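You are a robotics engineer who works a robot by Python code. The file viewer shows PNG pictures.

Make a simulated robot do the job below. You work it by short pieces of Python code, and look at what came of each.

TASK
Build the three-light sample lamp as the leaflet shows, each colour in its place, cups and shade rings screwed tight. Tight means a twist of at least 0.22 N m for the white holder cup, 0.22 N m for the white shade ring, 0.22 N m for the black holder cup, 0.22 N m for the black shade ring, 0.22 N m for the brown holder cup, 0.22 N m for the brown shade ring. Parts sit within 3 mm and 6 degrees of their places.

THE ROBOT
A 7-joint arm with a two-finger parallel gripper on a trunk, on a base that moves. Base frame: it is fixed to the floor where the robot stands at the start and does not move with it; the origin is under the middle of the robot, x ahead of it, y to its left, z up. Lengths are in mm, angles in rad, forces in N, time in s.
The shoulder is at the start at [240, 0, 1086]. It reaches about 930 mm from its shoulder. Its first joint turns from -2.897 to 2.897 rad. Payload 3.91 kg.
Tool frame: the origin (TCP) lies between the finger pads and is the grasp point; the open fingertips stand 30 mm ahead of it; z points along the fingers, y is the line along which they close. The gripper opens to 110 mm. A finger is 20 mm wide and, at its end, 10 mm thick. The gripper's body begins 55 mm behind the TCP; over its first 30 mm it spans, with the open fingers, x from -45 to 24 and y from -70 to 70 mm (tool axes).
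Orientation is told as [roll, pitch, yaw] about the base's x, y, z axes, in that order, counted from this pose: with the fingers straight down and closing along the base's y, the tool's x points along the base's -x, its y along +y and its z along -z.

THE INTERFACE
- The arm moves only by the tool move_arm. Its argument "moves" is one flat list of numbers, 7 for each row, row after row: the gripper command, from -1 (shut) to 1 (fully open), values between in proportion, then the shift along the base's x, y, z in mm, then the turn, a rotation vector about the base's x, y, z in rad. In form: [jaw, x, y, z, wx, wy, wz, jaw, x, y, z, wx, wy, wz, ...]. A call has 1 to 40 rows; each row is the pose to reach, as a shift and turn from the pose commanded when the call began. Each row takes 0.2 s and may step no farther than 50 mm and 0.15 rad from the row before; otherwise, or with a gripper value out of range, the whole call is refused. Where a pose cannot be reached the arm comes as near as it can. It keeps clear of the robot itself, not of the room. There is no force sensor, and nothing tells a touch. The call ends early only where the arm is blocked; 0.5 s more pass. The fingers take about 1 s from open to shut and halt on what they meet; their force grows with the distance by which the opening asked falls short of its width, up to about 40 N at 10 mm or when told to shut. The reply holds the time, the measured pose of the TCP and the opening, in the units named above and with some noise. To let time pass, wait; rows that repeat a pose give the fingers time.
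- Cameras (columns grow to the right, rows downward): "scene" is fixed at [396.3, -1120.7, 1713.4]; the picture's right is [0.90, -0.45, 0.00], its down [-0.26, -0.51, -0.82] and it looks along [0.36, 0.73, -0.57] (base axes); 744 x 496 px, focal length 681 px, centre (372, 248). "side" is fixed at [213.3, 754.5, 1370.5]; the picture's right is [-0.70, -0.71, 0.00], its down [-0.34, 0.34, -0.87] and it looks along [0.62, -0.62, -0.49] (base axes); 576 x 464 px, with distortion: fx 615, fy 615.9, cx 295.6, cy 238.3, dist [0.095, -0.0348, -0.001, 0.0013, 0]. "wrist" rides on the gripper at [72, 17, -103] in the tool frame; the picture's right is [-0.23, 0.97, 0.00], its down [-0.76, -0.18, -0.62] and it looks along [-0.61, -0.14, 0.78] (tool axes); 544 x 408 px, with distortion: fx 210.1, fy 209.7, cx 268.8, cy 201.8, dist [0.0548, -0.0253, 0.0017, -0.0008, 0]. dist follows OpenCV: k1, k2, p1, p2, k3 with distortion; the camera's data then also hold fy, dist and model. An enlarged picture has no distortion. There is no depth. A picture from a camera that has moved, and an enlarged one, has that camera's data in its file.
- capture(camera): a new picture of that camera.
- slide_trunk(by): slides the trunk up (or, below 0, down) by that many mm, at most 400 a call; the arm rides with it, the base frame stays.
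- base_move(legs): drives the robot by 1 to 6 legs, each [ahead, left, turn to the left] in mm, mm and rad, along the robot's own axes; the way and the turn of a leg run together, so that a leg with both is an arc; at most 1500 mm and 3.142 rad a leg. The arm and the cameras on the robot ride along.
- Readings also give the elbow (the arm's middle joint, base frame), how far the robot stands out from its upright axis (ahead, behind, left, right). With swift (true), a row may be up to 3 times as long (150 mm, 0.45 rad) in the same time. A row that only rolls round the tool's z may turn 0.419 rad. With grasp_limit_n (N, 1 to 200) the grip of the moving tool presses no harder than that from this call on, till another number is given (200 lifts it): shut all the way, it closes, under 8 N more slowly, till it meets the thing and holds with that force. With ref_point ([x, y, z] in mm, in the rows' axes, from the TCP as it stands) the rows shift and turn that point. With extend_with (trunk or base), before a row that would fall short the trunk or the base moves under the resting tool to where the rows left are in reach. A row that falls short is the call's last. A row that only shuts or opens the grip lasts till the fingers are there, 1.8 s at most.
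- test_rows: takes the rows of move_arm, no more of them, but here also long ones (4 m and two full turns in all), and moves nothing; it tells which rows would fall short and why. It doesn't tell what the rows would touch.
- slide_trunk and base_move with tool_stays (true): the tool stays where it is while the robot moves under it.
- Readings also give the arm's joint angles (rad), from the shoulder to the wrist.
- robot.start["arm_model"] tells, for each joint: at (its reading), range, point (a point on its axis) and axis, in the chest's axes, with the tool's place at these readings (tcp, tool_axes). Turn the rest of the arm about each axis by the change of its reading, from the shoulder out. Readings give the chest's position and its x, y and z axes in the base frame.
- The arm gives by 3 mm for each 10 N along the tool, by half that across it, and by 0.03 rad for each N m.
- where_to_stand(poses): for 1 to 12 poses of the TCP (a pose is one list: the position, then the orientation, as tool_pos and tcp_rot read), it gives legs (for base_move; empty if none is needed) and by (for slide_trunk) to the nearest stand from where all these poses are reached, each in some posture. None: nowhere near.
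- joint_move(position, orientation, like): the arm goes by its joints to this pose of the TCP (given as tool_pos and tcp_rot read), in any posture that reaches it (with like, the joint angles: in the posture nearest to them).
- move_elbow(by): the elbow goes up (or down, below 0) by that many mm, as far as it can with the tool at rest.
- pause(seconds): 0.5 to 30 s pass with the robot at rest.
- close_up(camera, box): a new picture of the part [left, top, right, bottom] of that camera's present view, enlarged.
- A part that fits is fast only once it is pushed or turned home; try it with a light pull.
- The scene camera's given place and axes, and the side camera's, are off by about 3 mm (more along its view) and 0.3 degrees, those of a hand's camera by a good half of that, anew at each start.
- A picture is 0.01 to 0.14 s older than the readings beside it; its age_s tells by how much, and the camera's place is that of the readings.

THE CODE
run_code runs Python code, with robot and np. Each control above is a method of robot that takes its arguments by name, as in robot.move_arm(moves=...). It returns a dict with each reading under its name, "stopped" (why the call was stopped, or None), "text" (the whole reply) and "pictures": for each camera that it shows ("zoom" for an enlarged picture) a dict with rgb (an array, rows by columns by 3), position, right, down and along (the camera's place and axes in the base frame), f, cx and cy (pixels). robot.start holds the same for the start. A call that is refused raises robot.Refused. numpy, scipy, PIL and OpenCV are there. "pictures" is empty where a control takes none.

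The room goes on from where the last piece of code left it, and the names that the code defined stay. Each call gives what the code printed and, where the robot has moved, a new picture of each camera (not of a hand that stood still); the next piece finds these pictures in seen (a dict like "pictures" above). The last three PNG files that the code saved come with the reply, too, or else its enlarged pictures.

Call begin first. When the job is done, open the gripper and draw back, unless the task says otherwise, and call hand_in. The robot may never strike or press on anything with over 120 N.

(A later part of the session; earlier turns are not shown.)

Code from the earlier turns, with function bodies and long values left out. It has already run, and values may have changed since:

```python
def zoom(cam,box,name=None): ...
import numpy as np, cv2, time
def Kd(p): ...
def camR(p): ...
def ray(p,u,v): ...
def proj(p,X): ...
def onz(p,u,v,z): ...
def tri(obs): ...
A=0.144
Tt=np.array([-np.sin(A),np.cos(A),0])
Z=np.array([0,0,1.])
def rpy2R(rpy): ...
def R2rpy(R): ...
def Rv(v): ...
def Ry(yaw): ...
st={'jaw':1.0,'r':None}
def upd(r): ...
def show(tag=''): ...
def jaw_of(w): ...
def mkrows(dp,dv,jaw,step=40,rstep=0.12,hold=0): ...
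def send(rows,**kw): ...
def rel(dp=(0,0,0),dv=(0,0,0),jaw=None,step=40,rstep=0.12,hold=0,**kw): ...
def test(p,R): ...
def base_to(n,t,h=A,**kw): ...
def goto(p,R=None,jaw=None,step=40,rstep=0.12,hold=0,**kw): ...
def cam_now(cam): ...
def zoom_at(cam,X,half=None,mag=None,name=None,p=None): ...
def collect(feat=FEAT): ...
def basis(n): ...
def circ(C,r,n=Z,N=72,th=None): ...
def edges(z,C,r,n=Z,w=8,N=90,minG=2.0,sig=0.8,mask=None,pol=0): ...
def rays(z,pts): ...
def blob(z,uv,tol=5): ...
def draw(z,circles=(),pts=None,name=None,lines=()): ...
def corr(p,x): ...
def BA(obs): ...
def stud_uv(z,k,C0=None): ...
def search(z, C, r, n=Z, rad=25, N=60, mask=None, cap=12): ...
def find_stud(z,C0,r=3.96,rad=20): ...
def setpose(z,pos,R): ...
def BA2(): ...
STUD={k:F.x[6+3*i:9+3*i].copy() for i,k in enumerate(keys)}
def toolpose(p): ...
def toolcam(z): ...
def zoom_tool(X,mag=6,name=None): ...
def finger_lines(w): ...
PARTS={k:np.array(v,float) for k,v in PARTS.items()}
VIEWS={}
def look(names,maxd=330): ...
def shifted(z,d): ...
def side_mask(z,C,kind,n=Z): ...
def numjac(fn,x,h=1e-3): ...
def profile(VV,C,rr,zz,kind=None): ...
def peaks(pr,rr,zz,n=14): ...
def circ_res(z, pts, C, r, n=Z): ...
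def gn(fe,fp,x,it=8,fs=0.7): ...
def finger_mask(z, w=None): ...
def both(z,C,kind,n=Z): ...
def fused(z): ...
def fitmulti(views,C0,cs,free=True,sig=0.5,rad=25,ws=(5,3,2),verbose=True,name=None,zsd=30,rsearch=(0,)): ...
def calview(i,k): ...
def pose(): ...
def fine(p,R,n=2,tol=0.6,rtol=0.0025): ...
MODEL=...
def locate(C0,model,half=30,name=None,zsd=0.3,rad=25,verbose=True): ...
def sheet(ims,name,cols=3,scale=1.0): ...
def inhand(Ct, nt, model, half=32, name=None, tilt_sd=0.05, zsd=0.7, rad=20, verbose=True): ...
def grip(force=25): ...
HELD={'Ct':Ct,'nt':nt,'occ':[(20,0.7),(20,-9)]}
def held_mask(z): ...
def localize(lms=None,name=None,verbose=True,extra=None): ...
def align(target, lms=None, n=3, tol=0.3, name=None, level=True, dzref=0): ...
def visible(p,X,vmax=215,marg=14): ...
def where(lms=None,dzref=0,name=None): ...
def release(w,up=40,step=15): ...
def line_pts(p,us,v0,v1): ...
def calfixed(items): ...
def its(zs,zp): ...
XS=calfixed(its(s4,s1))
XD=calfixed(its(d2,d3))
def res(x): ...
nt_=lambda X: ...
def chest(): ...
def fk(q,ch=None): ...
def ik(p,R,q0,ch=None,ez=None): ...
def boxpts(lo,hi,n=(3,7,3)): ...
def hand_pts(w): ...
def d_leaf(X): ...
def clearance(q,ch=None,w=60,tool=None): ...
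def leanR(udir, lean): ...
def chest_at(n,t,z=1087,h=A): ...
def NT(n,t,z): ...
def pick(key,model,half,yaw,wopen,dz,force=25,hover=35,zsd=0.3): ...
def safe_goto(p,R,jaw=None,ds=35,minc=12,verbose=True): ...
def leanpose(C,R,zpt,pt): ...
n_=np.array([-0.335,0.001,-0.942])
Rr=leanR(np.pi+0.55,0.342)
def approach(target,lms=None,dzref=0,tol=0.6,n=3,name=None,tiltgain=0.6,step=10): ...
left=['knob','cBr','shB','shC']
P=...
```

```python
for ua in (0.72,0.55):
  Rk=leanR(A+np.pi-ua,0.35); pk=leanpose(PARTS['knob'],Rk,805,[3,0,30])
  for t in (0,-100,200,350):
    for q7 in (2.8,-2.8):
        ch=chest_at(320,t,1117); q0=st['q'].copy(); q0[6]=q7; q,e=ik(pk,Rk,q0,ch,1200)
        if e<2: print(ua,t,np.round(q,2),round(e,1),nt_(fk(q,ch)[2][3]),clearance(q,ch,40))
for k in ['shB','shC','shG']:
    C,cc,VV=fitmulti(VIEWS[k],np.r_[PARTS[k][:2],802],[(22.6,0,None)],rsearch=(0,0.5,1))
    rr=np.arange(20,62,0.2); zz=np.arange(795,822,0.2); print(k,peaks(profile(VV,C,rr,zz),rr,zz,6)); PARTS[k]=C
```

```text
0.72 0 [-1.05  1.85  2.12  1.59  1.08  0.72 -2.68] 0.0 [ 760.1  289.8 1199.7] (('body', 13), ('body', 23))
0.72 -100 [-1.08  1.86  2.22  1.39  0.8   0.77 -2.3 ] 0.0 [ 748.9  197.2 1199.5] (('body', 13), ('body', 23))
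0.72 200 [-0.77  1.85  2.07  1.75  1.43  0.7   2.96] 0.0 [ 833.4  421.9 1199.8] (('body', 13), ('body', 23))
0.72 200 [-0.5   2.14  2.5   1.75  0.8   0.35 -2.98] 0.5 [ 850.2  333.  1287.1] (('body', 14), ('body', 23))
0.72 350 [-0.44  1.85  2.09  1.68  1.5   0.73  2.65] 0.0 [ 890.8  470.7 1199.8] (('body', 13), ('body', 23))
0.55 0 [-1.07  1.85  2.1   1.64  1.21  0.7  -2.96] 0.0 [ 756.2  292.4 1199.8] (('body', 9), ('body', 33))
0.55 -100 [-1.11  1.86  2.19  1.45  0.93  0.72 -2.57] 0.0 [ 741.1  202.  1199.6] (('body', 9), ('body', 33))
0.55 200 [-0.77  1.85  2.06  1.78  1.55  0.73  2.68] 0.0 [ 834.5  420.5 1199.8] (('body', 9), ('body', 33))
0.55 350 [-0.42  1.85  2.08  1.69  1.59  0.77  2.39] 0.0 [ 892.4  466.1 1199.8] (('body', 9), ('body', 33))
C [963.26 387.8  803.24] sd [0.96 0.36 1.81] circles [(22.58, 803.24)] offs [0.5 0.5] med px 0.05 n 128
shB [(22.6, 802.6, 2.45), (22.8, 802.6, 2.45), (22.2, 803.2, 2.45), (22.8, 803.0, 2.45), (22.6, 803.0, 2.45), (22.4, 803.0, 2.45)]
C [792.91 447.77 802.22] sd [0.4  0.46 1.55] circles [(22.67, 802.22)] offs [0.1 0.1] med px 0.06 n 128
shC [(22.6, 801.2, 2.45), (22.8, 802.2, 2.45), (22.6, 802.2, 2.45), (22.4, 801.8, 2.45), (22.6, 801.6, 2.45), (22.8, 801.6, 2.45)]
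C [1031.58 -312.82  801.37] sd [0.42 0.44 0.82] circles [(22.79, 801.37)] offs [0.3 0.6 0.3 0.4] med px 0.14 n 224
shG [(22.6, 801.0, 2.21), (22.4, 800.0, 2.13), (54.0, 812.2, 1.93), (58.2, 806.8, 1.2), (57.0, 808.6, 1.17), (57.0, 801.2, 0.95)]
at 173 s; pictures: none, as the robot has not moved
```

```python
for lean in (0.35,0.45,0.55):
  for ua in (0.72,0.85,1.0,1.15):
    Rk=leanR(A+np.pi-ua,lean); pk=leanpose(PARTS['knob'],Rk,805,[3,0,30]); q0=st['q'].copy(); q0[6]=-2.6; q,e=ik(pk,Rk,q0,None,1180)
    print(lean,ua,np.round(q,2),round(e,1),clearance(q,None,40), 'lowest cam',round((pk+hand_pts(40)['cam']@Rk.T)[:,2].min()))
safe_goto(NT(960,290,960),Ry(0.3),ds=70)
def roll(a,dz=0,jaw=None,rs=0.35,**kw):
    # turn about the vertical by a (+ is anticlockwise from above)
    return rel([0,0,dz],[0,0,a],jaw,rstep=rs,**kw)
roll(5.3); show()
```

```text
0.35 0.72 [-1.09  1.74  2.03  1.58  1.24  0.79 -2.74] 0.0 (('body', 13), ('body', 23)) lowest cam 885
0.35 0.85 [-1.07  1.74  2.04  1.54  1.15  0.81 -2.54] 0.0 (('body', 16), ('body', 17)) lowest cam 885
0.35 1.0 [-1.05  1.74  2.06  1.49  1.06  0.85 -2.32] 0.0 (('body', 24), ('body', 10)) lowest cam 885
0.35 1.15 [-1.02  1.74  2.07  1.44  0.97  0.9  -2.11] 0.0 (('body', 32), ('body', 5)) lowest cam 885
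0.45 0.72 [-1.13  1.74  2.05  1.61  1.17  0.67 -2.66] 0.0 (('body', 15), ('body', 30)) lowest cam 870
0.45 0.85 [-1.11  1.74  2.07  1.56  1.05  0.71 -2.43] 0.0 (('body', 23), ('body', 22)) lowest cam 870
0.45 1.0 [-1.08  1.74  2.08  1.5   0.92  0.77 -2.19] 0.0 (('body', 30), ('body', 15)) lowest cam 870
0.45 1.15 [-1.05  1.74  2.11  1.43  0.82  0.84 -1.97] 0.0 (('body', 39), ('body', 8)) lowest cam 870
0.55 0.72 [-1.17  1.74  2.08  1.64  1.07  0.56 -2.55] 0.0 (('body', 22), ('body', 36)) lowest cam 856
0.55 0.85 [-1.14  1.74  2.1   1.57  0.9   0.62 -2.29] 0.0 (('body', 27), ('body', 28)) lowest cam 856
0.55 1.0 [-1.11  1.74  2.12  1.5   0.75  0.7  -2.03] 0.0 (('body', 37), ('body', 19)) lowest cam 856
0.55 1.15 [-1.06  1.75  2.15  1.42  0.64  0.8  -1.81] 0.0 (('body', 44), ('body', 12)) lowest cam 856
ok (('fing', 126), ('j6', 173)) least [126, 173] elbow [ 608.6  349.5 1210. ] q [-1.536  1.787  1.663  1.833  1.389  1.429  2.717]
 p [908.2, 424.7, 959.9] rot [0.003, -0.002, -0.683] w 110.2 q [-1.515, 1.939, 1.791, 1.836, 1.26, 1.272, -2.539] elbow [559.2, 420.6, 1257.2]
at 178 s; pictures: scene, wrist, side
```

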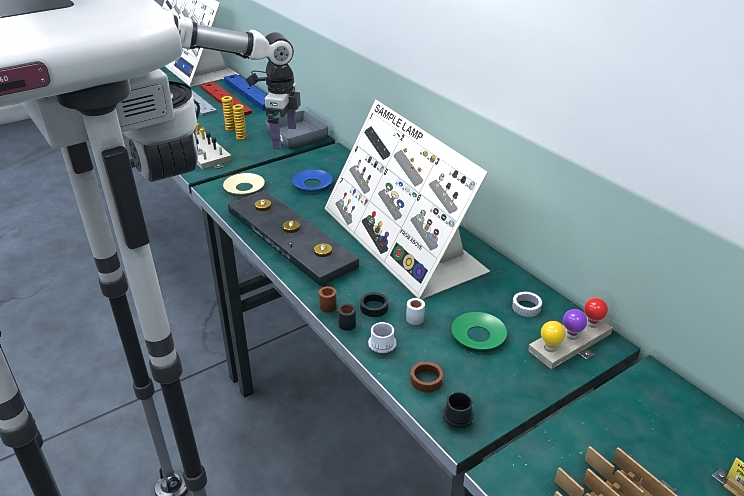

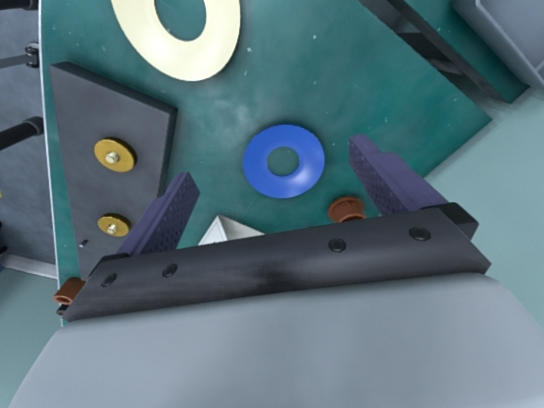

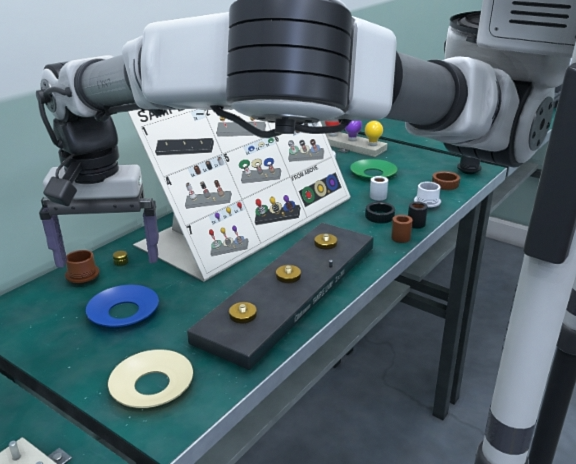

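```python
Rk=leanR(A+np.pi-0.74,0.42); pk=leanpose(PARTS['knob'],Rk,805,[3,0,30])
rel(jaw=jaw_of(60))
ok=safe_goto(NT(1030,290,930),Rk); print(look(left))
if ok: ok=safe_goto(NT(1095,255,905),Rk); print(look(left))
if ok: ok=safe_goto(pk-55*Rk[:,2]+15*Tt,Rk); print(look(left))
sheet([z['rgb'] for z in VIEWS.get('knob',[])+VIEWS.get('cBr',[])],'a.png',cols=3,scale=0.7)
```

```text
ok (('fing', 133), ('body', 113)) least [133, 113] elbow [ 609.6  356.5 1174.4] q [-1.52   1.696  1.733  1.669  1.183  1.066 -2.424]
['knob', 'cBr', 'shB']
ok (('body', 91), ('body', 48)) least [91, 48] elbow [ 678.   343.5 1157.7] q [-1.332  1.649  1.765  1.539  1.23   1.03  -2.498]
['knob', 'cBr', 'shB']
ok (('body', 30), ('body', 42)) least [30, 42] elbow [ 697.   332.  1156.2] q [-1.269  1.658  1.817  1.639  1.3    0.937 -2.655]
['knob', 'cBr']
at 187 s; pictures: scene, wrist, side, a.png
```

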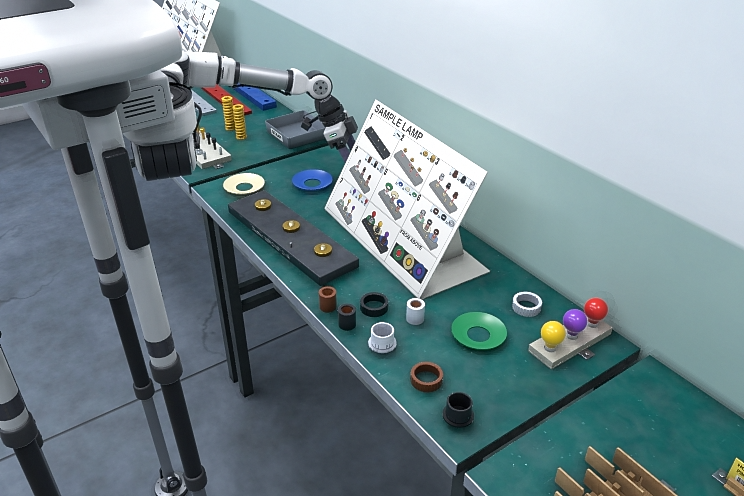

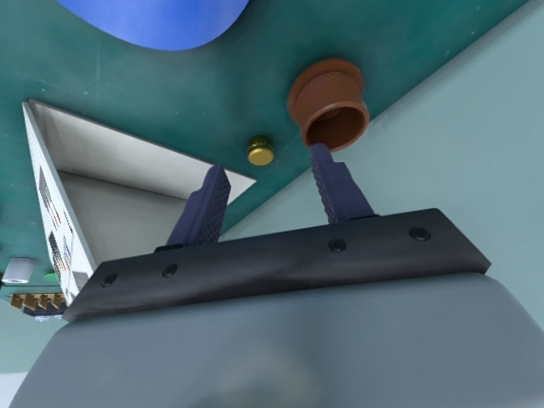

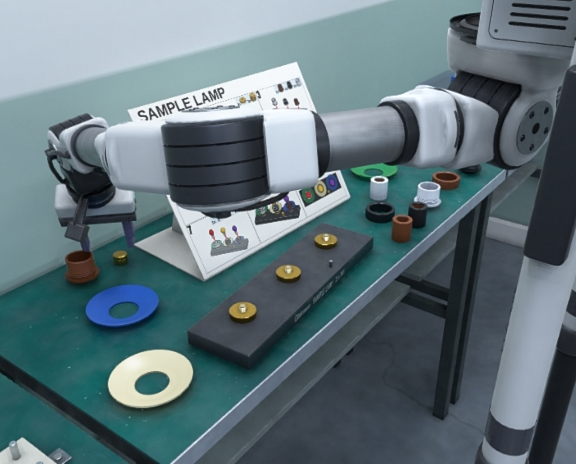

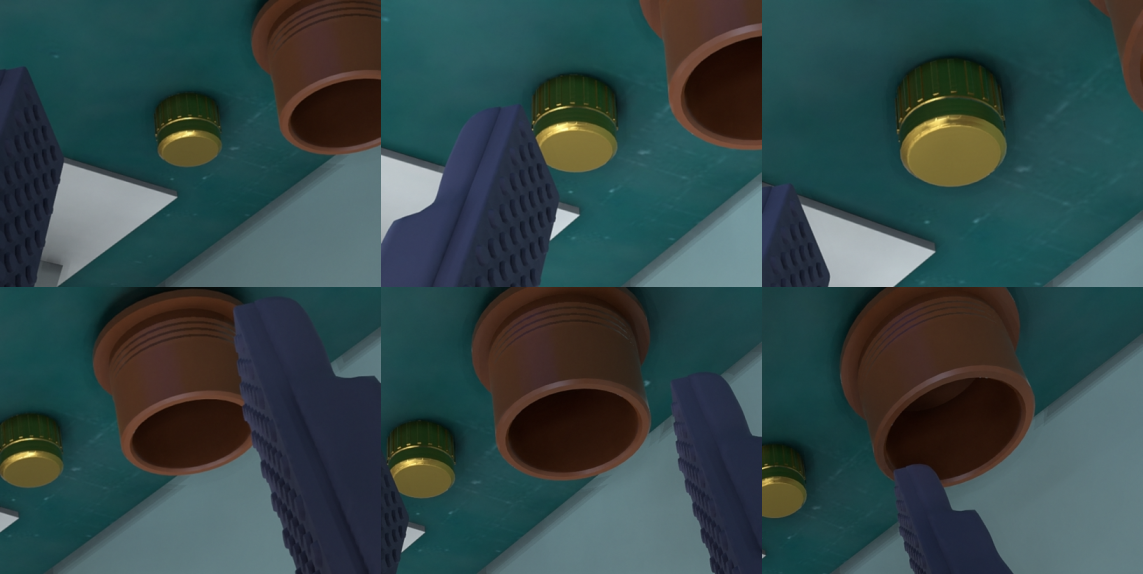

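```python
Ck,cc,VV=fitmulti(VIEWS['knob'],PARTS['knob'],[(9.5,0,None)],rsearch=(-0.5,0,0.5),rad=40)
rr=np.arange(6,15,0.1); zz=np.arange(795,824,0.2); print(peaks(profile(VV,Ck,rr,zz),rr,zz,8))
draw(VV[2],[(Ck,cc[0][0]),(np.r_[Ck[:2],800],11),(Ck-[0,0,1.5],11)],name='a.png')
PARTS['cBr'],cc,VV2=fitmulti(VIEWS['cBr'],PARTS['cBr']-[0,0,0.6],MODEL['c'],free=False,zsd=0.5,name='b.png')
print(nt_(Ck),nt_(PARTS['cBr']))
```

```text
C [1096.01  312.14  817.32] sd [1.7  1.86 1.82] circles [(10.62, 817.32)] offs [0.4 0.6 0.6] med px 0.23 n 156
[(12.1, 815.8, 2.37), (10.5, 817.4, 2.1), (11.8, 810.8, 1.31), (12.2, 798.4, 1.31), (12.8, 799.0, 1.29), (10.7, 796.8, 1.14), (9.9, 796.0, 1.13), (14.9, 813.6, 1.1)]
C [1093.97  385.03  843.09] sd [0.43 0.35 0.31] circles [(21.91, 843.09), (18.4, 842.89)] offs [0.3 0.6 0.6] med px 0.27 n 178
[1129.5  151.6  817.3] [1137.9  224.1  843.1]
at 187 s; pictures: a.png, b.png
```

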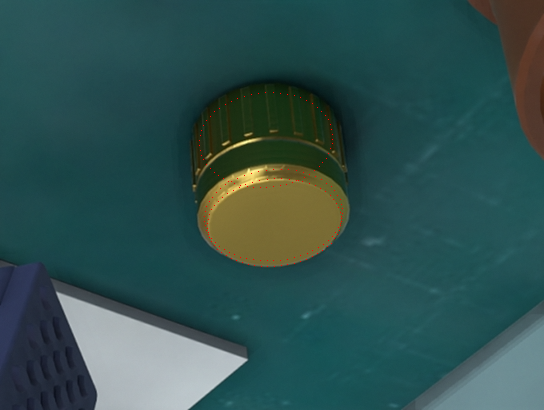

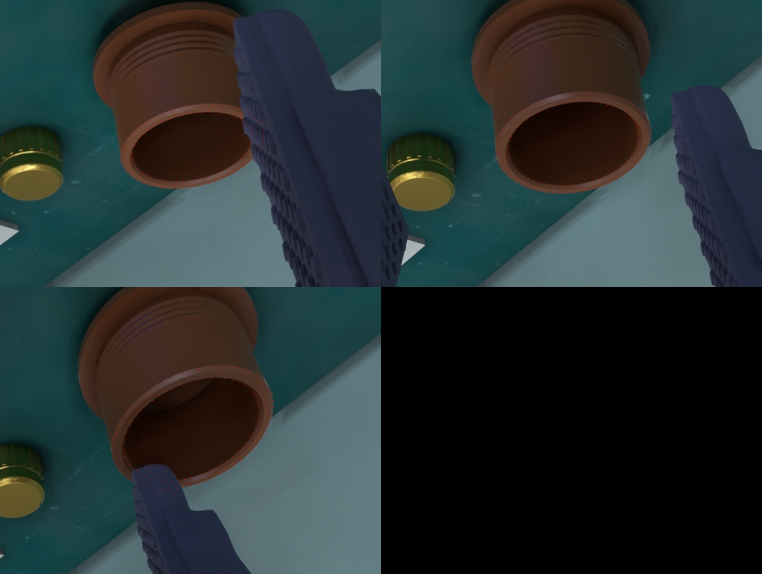

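```python
Ck,cc,VV=fitmulti(VIEWS['knob'],[1095,313,818.7],[(10.5,0,None),(12.05,-1.55,None),(12.1,-18.8,'near')],rad=40,zsd=0.4,ws=(4,2.5,2))
MODEL['k']=[(float(cc[0][0]),0,None),(float(cc[1][0]),float(cc[1][1]),None)]; PARTS['knob']=Ck; HK=Ck[2]-800; print(MODEL['k'],HK)
rel(jaw=jaw_of(34))
pk=leanpose(Ck,Rk,804.5,[3,0,30])
ok=safe_goto(pk-40*Rk[:,2],Rk)
C,z=locate(Ck,MODEL['k'],half=20)
if ok:
    tgt=leanpose(C,z['tR'],C[2]-HK+4.5,[3,0,30]); ok=safe_goto(st['p']+tgt-z['tp']-12*Rk[:,2],Rk,minc=10)
    C,z=locate(C,MODEL['k'],half=20,name='a.png')
zoom('side',[40,170,180,300],'b.png')
```

```text
C [1094.83  313.44  818.61] sd [0.52 0.56 0.38] circles [(10.52, 818.61), (12.02, 817.15), (11.64, 799.44)] offs [0.3 0.7 0.6] med px 0.34 n 389
[(10.524558706362287, 0, None), (12.02442537242839, -1.4625386593141383, None)] 18.61358067426886
ok (('body', 14), ('body', 34)) least [14, 34] elbow [ 715.3  328.2 1154.3] q [-1.222  1.646  1.843  1.639  1.332  0.904 -2.707]
seen at [1094.81  314.71  818.08] from tool [ 19.8 -13.5 -50.7]
ok (('body', 14), ('body', 28)) least [14, 28] elbow [ 727.7  323.1 1139.4] q [-1.185  1.616  1.88   1.607  1.36   0.878 -2.716]
seen at [1094.68  313.15  817.75] from tool [ 13.64  -8.14 -26.1 ]
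at 190 s; pictures: scene, wrist, side, a.png, b.png
```

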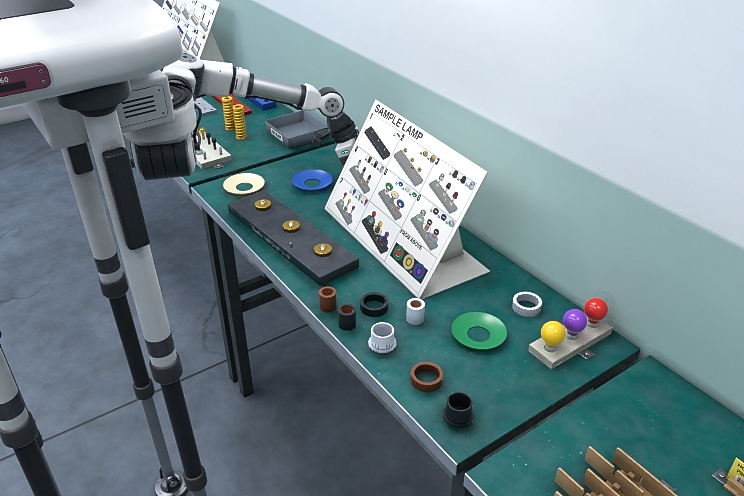

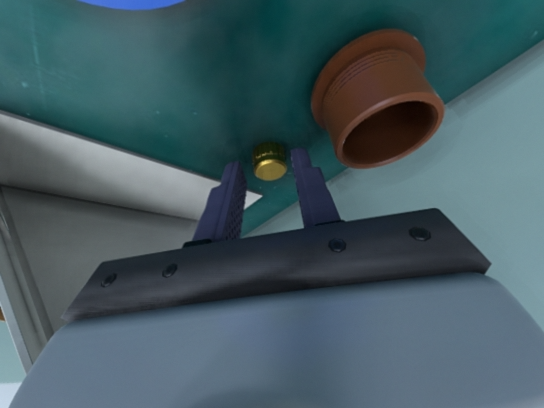

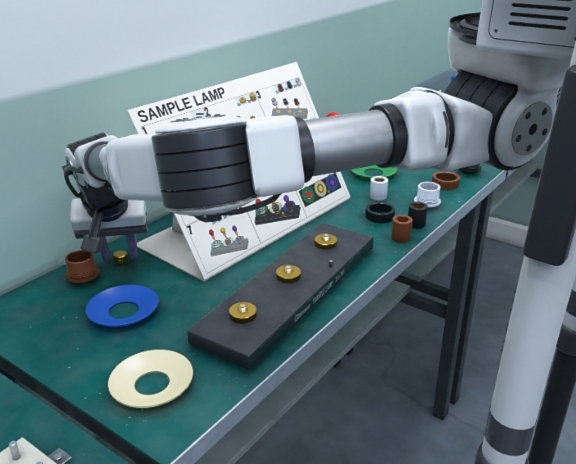

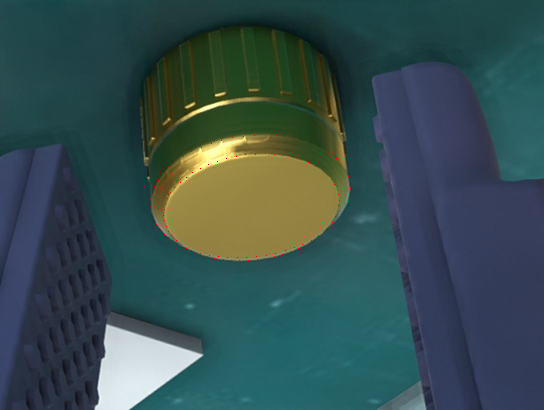

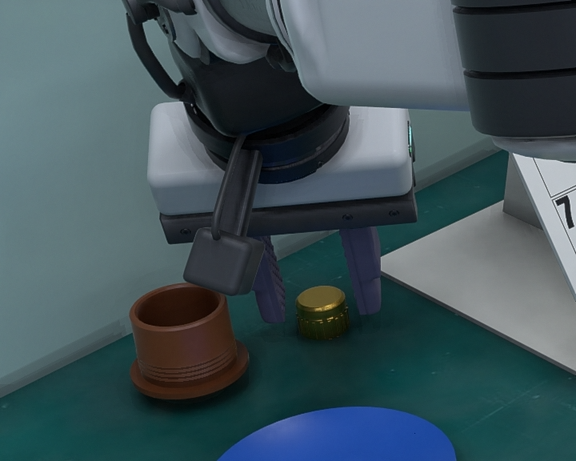

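```python
HK=18.0
tgt=leanpose(C,z['tR'],C[2]-HK+5,[3,0,30]); rel(tgt-z['tp'],step=5,hold=1); print(clearance(st['q'],w=34))
C,z=locate(C,MODEL['k'],half=20); Ct=z['tR'].T@(C-z['tp']); nt=z['tR'].T@Z; print(Ct,nt,'low corner',z['tp']+z['tR']@[10,0,30])
grip(35); rel([0,0,6],step=6)
Ct2,nt2=inhand(Ct,nt,MODEL['k'],half=18,tilt_sd=0.02,zsd=0.4)
ok=safe_goto(pk-40*Rk[:,2],Rk,minc=10) and safe_goto(pk-75*Rk[:,2]+10*Tt,Rk,minc=10) and safe_goto(NT(1000,280,930),Rk)
Ct2,nt2=inhand(Ct,nt,MODEL['k'],half=18,tilt_sd=0.02,zsd=0.4,name='a.png'); show()
```

```text
(('body', 16), ('body', 21))
seen at [1094.93  313.73  818.08] from tool [  7.14  -5.88 -16.64]
[-1.7778 -0.8552 18.9323] [-0.4004  0.0003 -0.9164] low corner [1090.1506  318.0133  803.2192]
grip width 23.0
in hand [-2.73 -0.37 19.08] axis [-0.3901 -0.0012 -0.9208] sd [0.27  0.085 0.446 0.005 0.004] med px 0.27 101
ok (('body', 14), ('body', 35)) least [14, 35] elbow [ 714.6  329.3 1151.5] q [-1.223  1.637  1.834  1.641  1.346  0.913 -2.712]
ok (('body', 28), ('body', 46)) least [18, 40] elbow [ 694.1  332.6 1166.5] q [-1.279  1.672  1.792  1.656  1.293  0.96  -2.667]
ok (('fing', 139), ('body', 144)) least [58, 70] elbow [ 580.6  356.  1184.8] q [-1.602  1.716  1.738  1.789  1.201  1.035 -2.468]
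in hand [-2.64 -0.35 18.94] axis [-0.3902 -0.0005 -0.9207] sd [0.272 0.085 0.449 0.005 0.004] med px 0.27 101
 p [948.3, 420.7, 930.9] rot [0.0, -0.42, -0.591] w 23.0 q [-1.602, 1.716, 1.738, 1.789, 1.201, 1.035, -2.468] elbow [523.5, 435.6, 1184.8]
at 199 s; pictures: scene, wrist, side, a.png
```

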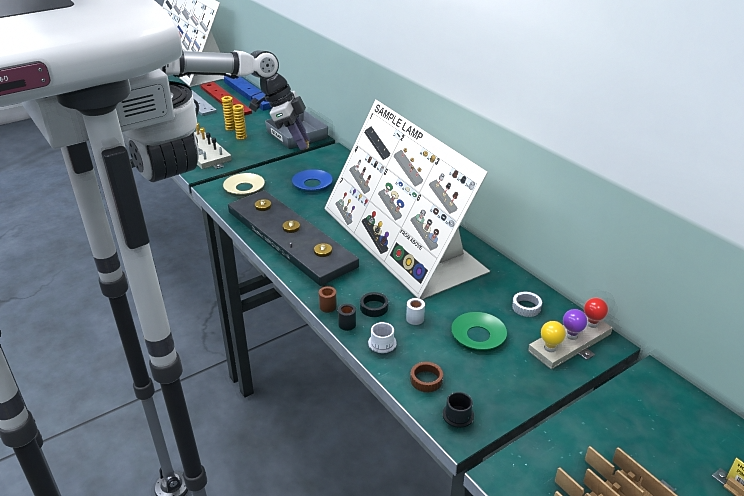

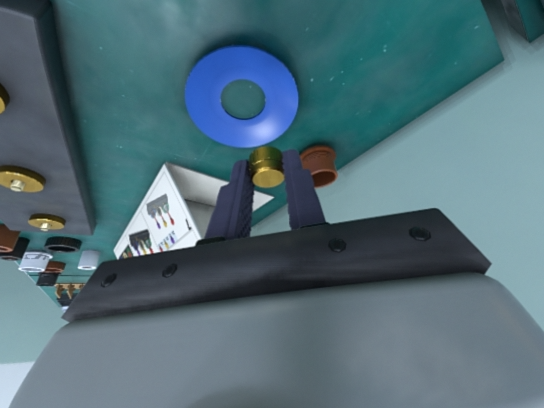

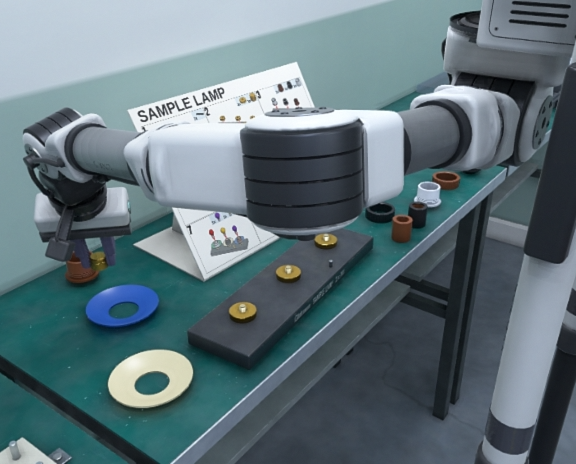

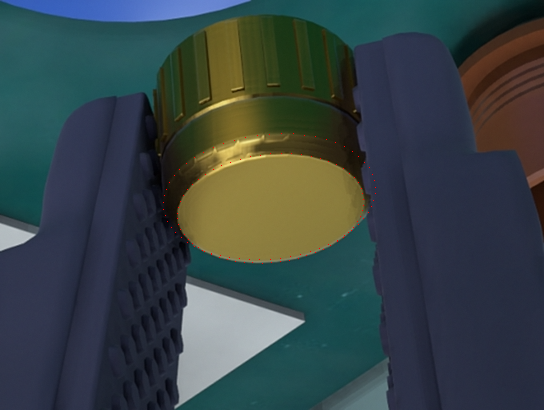

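```python
mk=[(10.52,0,None),(12.03,-1.46,'far')]
Ct2,nt2=inhand(Ct,nt,mk,half=18,tilt_sd=0.006,zsd=0.7)
HELD.update(Ct=Ct2,nt=nt2,occ=[(12.3,0),(12.3,-9),(12.3,-18)])
base_to(170,-100); show()
Rk2=Rk
ok=safe_goto(np.r_[STUD['P'][:2],900]-Rk2@HELD['Ct'],Rk2,ds=60)
if ok: e=approach(np.r_[STUD['P'][:2],839+18+5],name='a.png')
zs=corr(zoom_at('side',STUD['P']+[0,0,8],mag=6,name='b.png'),XD); zc=corr(zoom_at('scene',STUD['P']+[0,0,8],mag=6,name='c.png'),XS)
```

```text
in hand [-2.32 -0.24 18.39] axis [-0.397   0.0004 -0.9178] sd [0.301 0.096 0.493 0.004 0.004] med px 0.12 73
base [179.9, -70.6, 0.156]
 p [809.7, 306.2, 931.4] rot [-0.004, -0.42, -0.587] w 23.0 q [-1.6, 1.717, 1.737, 1.787, 1.197, 1.038, -2.468] elbow [385.2, 322.7, 1184.0]
HALT before step 4 4 (('fing', 160), ('body', 353)) 7.538931747900663
at 205 s; pictures: scene, wrist, side, b.png, c.png
```

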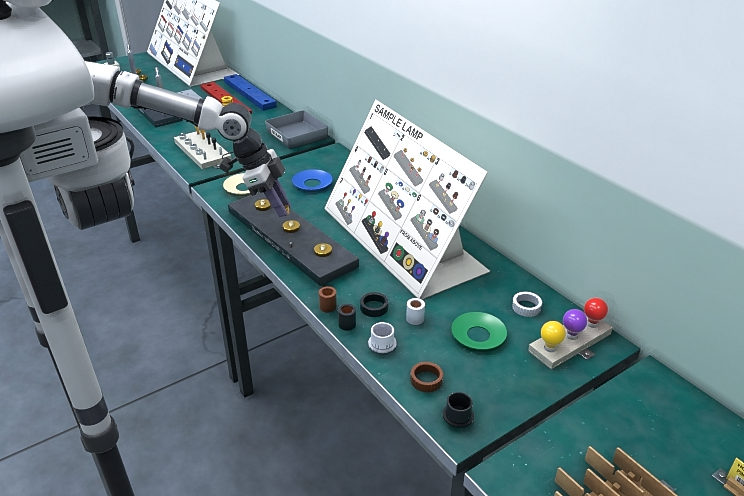

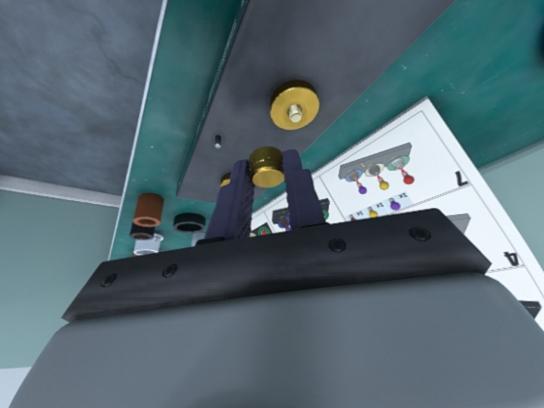

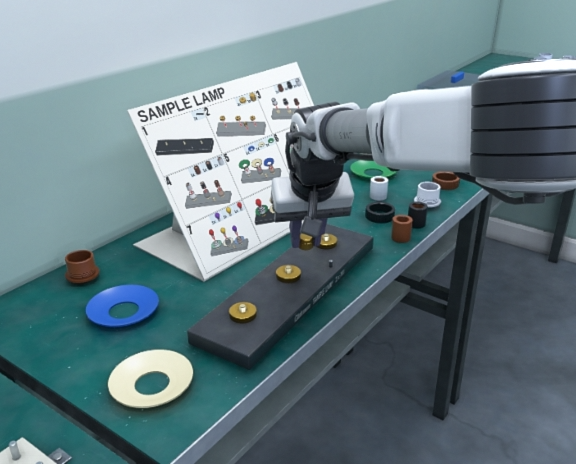

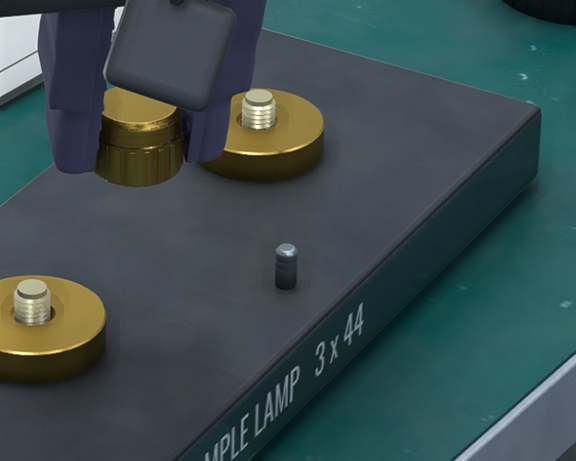

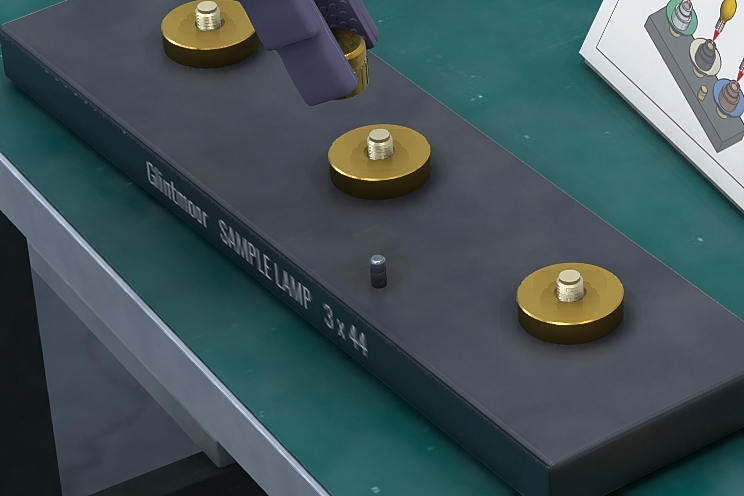

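```python
show()
Rk2=Rv([0,0,-0.35])@Rk
ok=safe_goto(np.r_[STUD['P'][:2],895]-Rk2@HELD['Ct'],Rk2,ds=30)
if ok: e=approach(np.r_[STUD['P'][:2],839+18+5],name='a.png')
zs=corr(zoom_at('side',STUD['P']+[0,0,8],mag=6,name='b.png'),XD); zc=corr(zoom_at('scene',STUD['P']+[0,0,8],mag=6,name='c.png'),XS)
```

```text
p [792.9, 153.9, 917.6] rot [-0.002, -0.417, -0.599] w 23.0 q [-1.562, 1.813, 1.796, 2.204, 1.419, 0.836, -2.951] elbow [400.2, 319.1, 1218.9]
ok (('fing', 156), ('body', 337)) least [152, 337] elbow [ 469.6  260.7 1199. ] q [-1.494  1.759  1.785  2.22   1.346  0.901 -2.649]
loc ['M', 'P'] corr [-0.17  0.4  -0.1 ] sd [0.12 0.08 0.15] med px 0.37 | err [ -0.37  -0.17 -33.91] tilt [0.0114 0.0123]
loc ['M'] corr [-0.05 -0.46  0.09] sd [0.31 0.13 0.37] med px 0.2 | err [-0.1   0.92 -1.25] tilt [0.0064 0.0055]
loc ['M'] corr [ 0.9  -0.19  0.97] sd [0.32 0.13 0.37] med px 0.26 | err [ 0.12 -0.51  0.38] tilt [0.0066 0.0042]
at 209 s; pictures: scene, wrist, side, a.png, b.png, c.png
```

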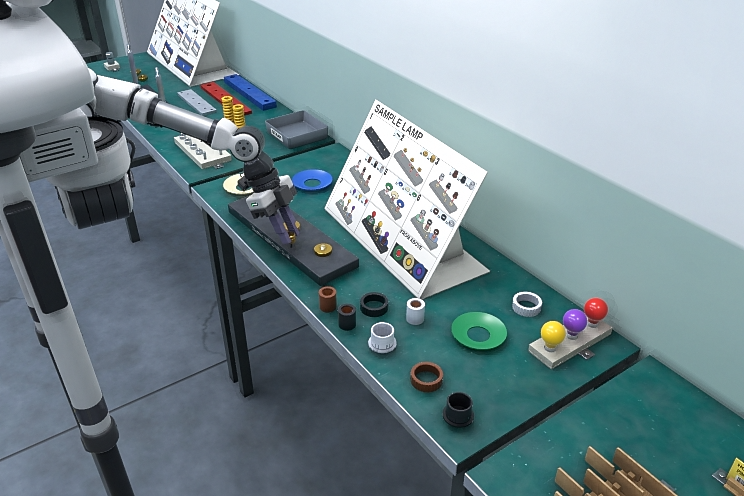

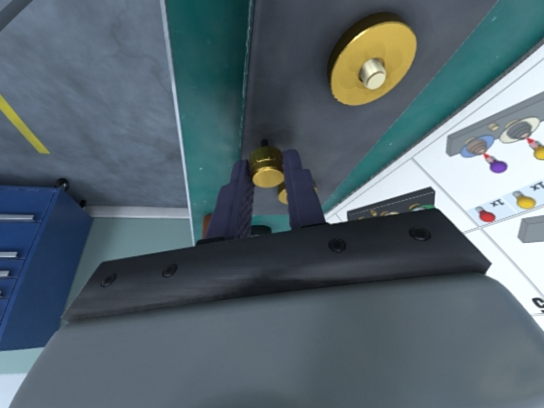

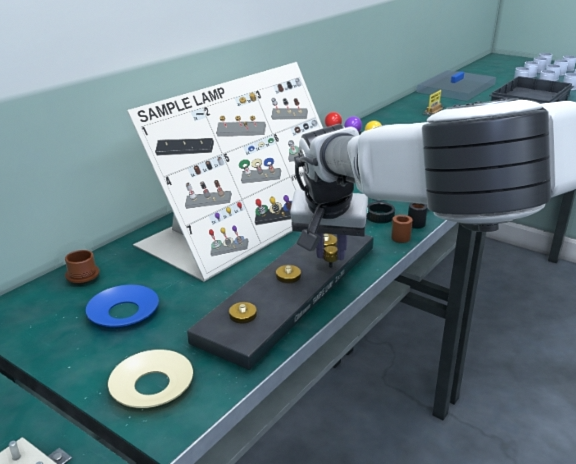

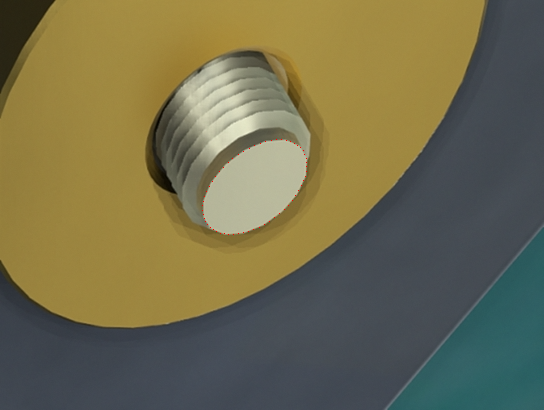

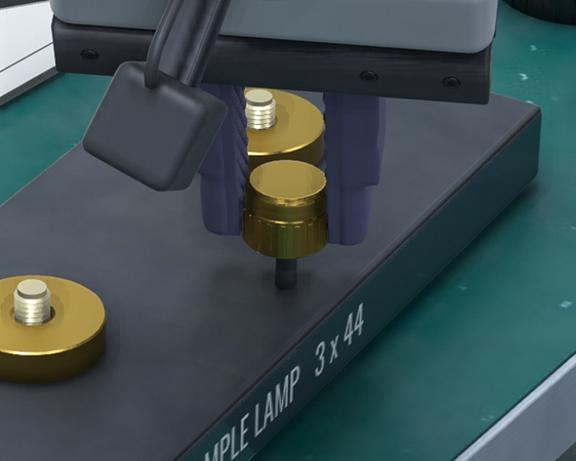

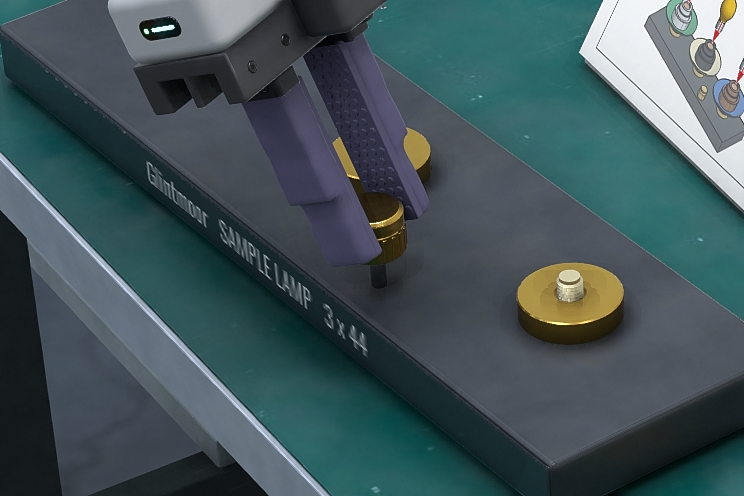

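```python
def crop_overlay(z,circles,C,half=60,s=4):
    u,v=np.round(proj(z,C)[0]).astype(int); u0,v0=max(0,u-half),max(0,v-half)
    im=cv2.resize(z['rgb'][v0:v0+2*half,u0:u0+2*half],None,fx=s,fy=s,interpolation=cv2.INTER_CUBIC)
    for c in circles:
        P=(proj(z,circ(c[0],c[1],c[2] if len(c)>2 else Z,N=90))-[u0,v0]+0.5)*s-0.5
        for q in P: cv2.circle(im,(int(round(q[0])),int(round(q[1]))),1,(255,0,0),-1)
    return im
top=np.r_[STUD['P'][:2],861.6]; cs=[(top,10.5),(top-[0,0,1.5],12),(top-[0,0,18],12),(np.r_[STUD['P'][:2],827.7],3)]
sheet([crop_overlay(zs,cs,top-[0,0,15],75),crop_overlay(zc,cs,top-[0,0,15],60,5)],'a.png')
```

```text
at 209 s; pictures: a.png
```

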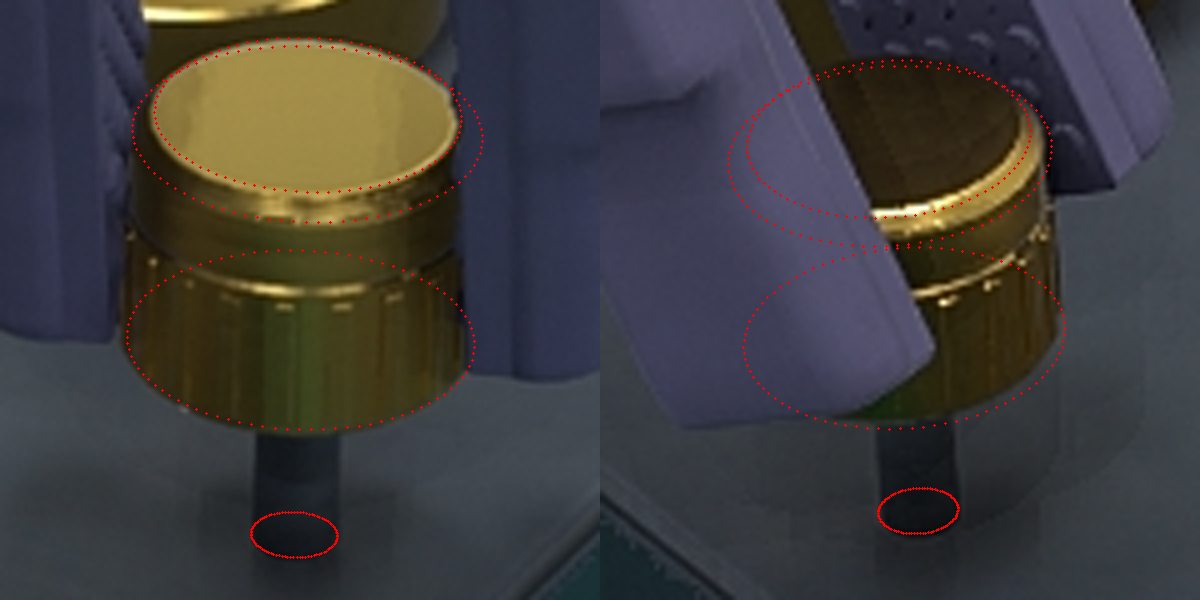

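```python
rel([0.6,-0.7,-3],step=2,hold=1); P=where(['M']); cmd=P[2]
for i in range(4):
    rel([0,0,-3],step=1.5,hold=1); cmd-=3; P=where(['M']); print('   commanded',round(cmd,1),'lag',round(P[2]-cmd,1))
    if P[2]-cmd>3: break
zs=corr(zoom_at('side',STUD['P']+[0,0,0],mag=6),XD); zc=corr(zoom_at('scene',STUD['P']+[0,0,0],mag=6),XS)
top=np.r_[STUD['P'][:2],845.7]; cs=[(top,10.5),(top-[0,0,18],12)]
sheet([crop_overlay(zs,cs,top-[0,0,5],75),crop_overlay(zc,cs,top-[0,0,5],60,5)],'a.png')
print(inhand(HELD['Ct'],HELD['nt'],mk,half=18,tilt_sd=0.03,zsd=0.7))
```

```text
loc ['M'] corr [0.11 1.02 0.05] sd [0.32 0.14 0.36] med px 0.31 | part at [794.9   95.51 859.11] tilt [-0.0044  0.008 ]
loc ['M'] corr [0.31 0.35 0.09] sd [0.32 0.13 0.35] med px 0.21 | part at [793.97  94.7  856.62] tilt [-0.004   0.0072]
   commanded 856.1 lag 0.5
loc ['M'] corr [ 0.03  0.35 -0.35] sd [0.32 0.13 0.34] med px 0.12 | part at [793.86  94.86 853.5 ] tilt [-0.0037  0.0077]
   commanded 853.1 lag 0.4
loc ['M'] corr [-0.12  0.12  0.04] sd [0.33 0.13 0.34] med px 0.27 | part at [794.28  94.69 850.42] tilt [-0.0046  0.007 ]
   commanded 850.1 lag 0.3
loc ['M'] corr [-0.15  0.51 -0.22] sd [0.33 0.14 0.33] med px 0.24 | part at [794.06  94.75 846.97] tilt [-0.005   0.0078]
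   commanded 847.1 lag -0.1
in hand [-2.21 -0.2  18.21] axis [-0.398   0.0036 -0.9174] sd [0.366 0.112 0.597 0.006 0.005] med px 0.17 79
(array([-2.2066, -0.1987, 18.2118]), array([-0.398 ,  0.0036, -0.9174]))
at 212 s; pictures: scene, wrist, side, a.png
```

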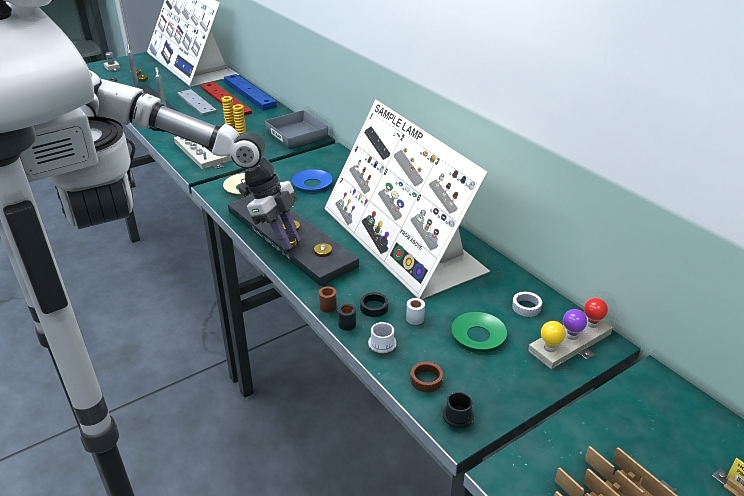

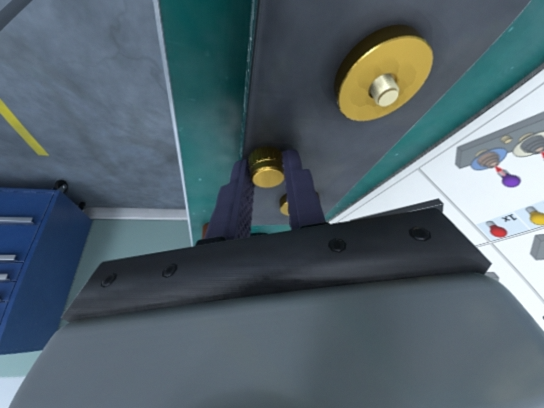

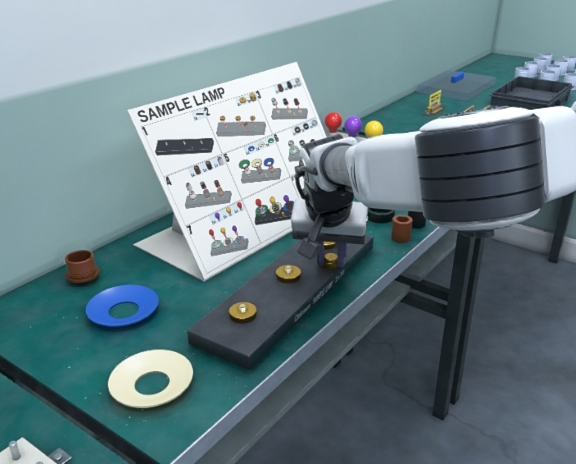

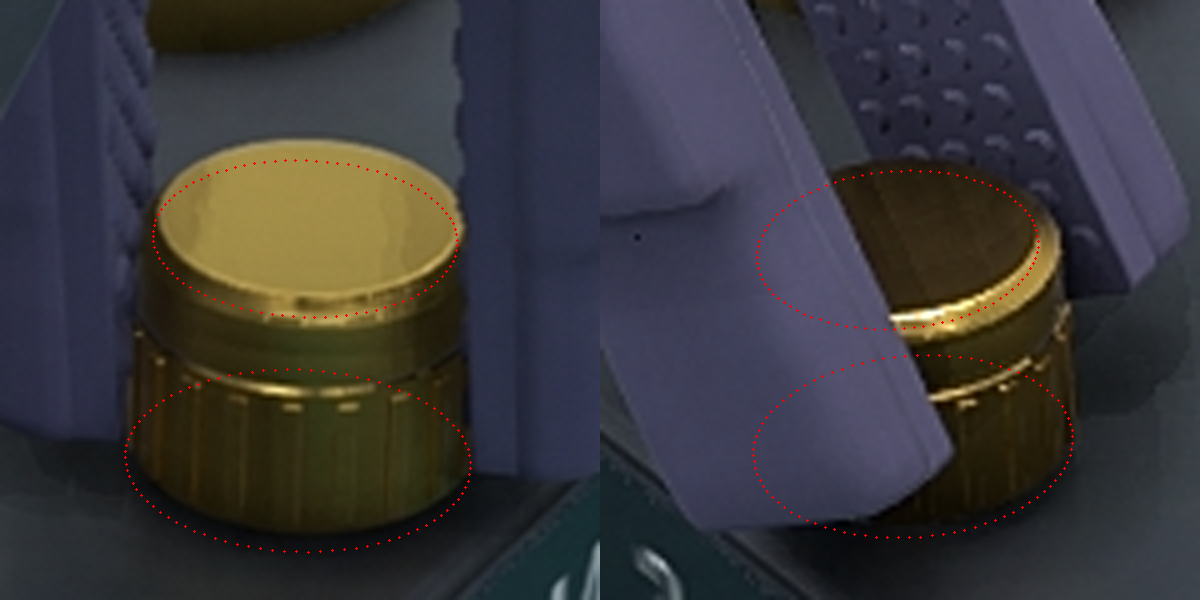

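```python
def knobz():
    zs=corr(zoom_at('side',STUD['P']+[0,0,0],mag=6),XD)
    C,cc,VV=fitmulti([zs],np.r_[STUD['P'][:2],847],[(10.5,0,None)],free=False,sig=0.01,verbose=False,rad=20)
    o,r=ray(zs,*proj(zs,C)[0]); h=r[:2]/np.linalg.norm(r[:2]); t=((STUD['P'][:2]-o[:2])@h)/(r[:2]@h); return round(float(o[2]+t*r[2]),2)
print('knob top',knobz())
for d in (-3,-3,3,3,3):
    rel([0,0,d],step=1.5,hold=2); cmd+=d; P=where(['M']); print('   commanded',round(cmd,1),'lag',round(P[2]-cmd,1),'knob top',knobz())
```

```text
knob top 847.31
loc ['M'] corr [-0.17 -0.13  0.14] sd [0.33 0.14 0.32] med px 0.26 | part at [794.25  94.93 845.98] tilt [-0.0033  0.0083]
   commanded 844.1 lag 1.9 knob top 846.33
loc ['M'] corr [-0.24  0.36 -0.12] sd [0.33 0.14 0.33] med px 0.27 | part at [794.24  94.97 845.83] tilt [-0.0057  0.0094]
   commanded 841.1 lag 4.7 knob top 846.31
loc ['M'] corr [-0.19  0.29 -0.09] sd [0.33 0.14 0.32] med px 0.25 | part at [794.37  94.95 845.97] tilt [-0.0067  0.0072]
   commanded 844.1 lag 1.9 knob top 846.45
loc ['M'] corr [-0.12  0.55 -0.08] sd [0.33 0.13 0.33] med px 0.25 | part at [794.42  94.9  845.94] tilt [-0.0001  0.0014]
   commanded 847.1 lag -1.2 knob top 846.48
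loc ['M'] corr [-0.14  0.73 -0.31] sd [0.32 0.13 0.34] med px 0.27 | part at [794.67  94.82 850.55] tilt [0.0029 0.0033]
   commanded 850.1 lag 0.4 knob top 851.04
at 217 s; pictures: scene, wrist, side, 622_zoom.png, 625_zoom.png, 626_zoom.png
```

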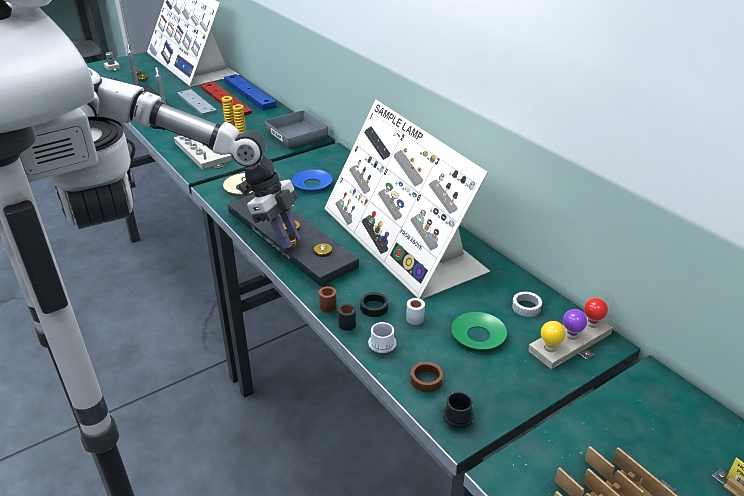

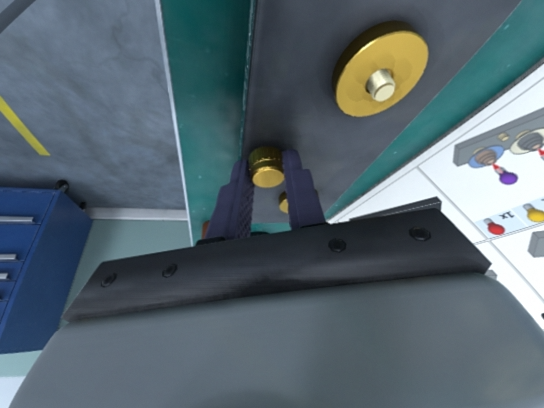

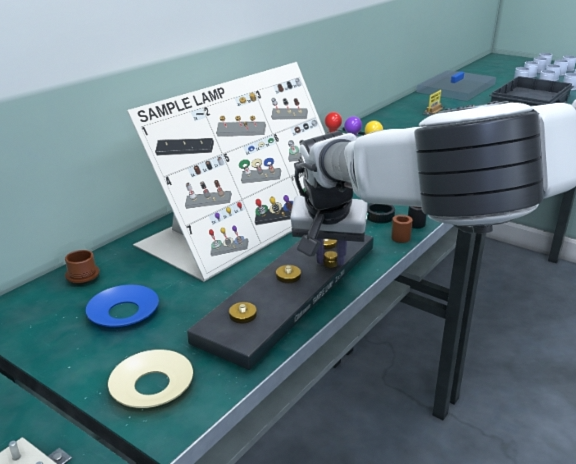

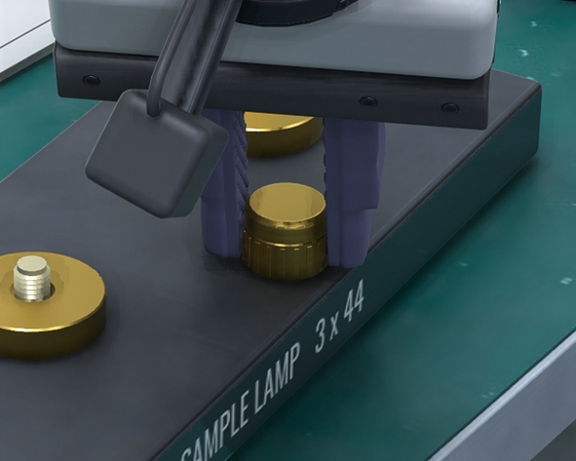

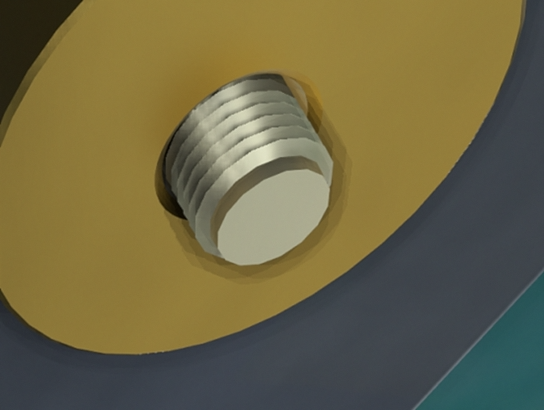

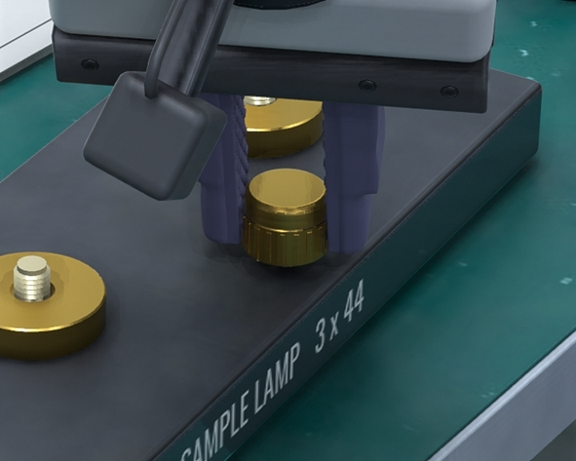

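```python
rel([0,0,-8],step=1.5,hold=2); print(knobz()); rel([0,0,2.5],hold=1)
rel(jaw=jaw_of(40)); upd(robot.pause(seconds=0.5)); HELD.clear(); rel(-50*Rk2[:,2],step=12); print('knob top',knobz())
rel([0,0,50]); show()
zoom('side',[220,220,360,335],'a.png')
```

```text
845.92
knob top 846.2
 p [777.0, 120.8, 955.6] rot [-0.002, -0.409, -0.944] w 39.6 q [-1.564, 1.822, 1.677, 2.225, 1.213, 0.977, -2.585] elbow [399.1, 319.7, 1222.4]
at 223 s; pictures: scene, wrist, side, a.png
```

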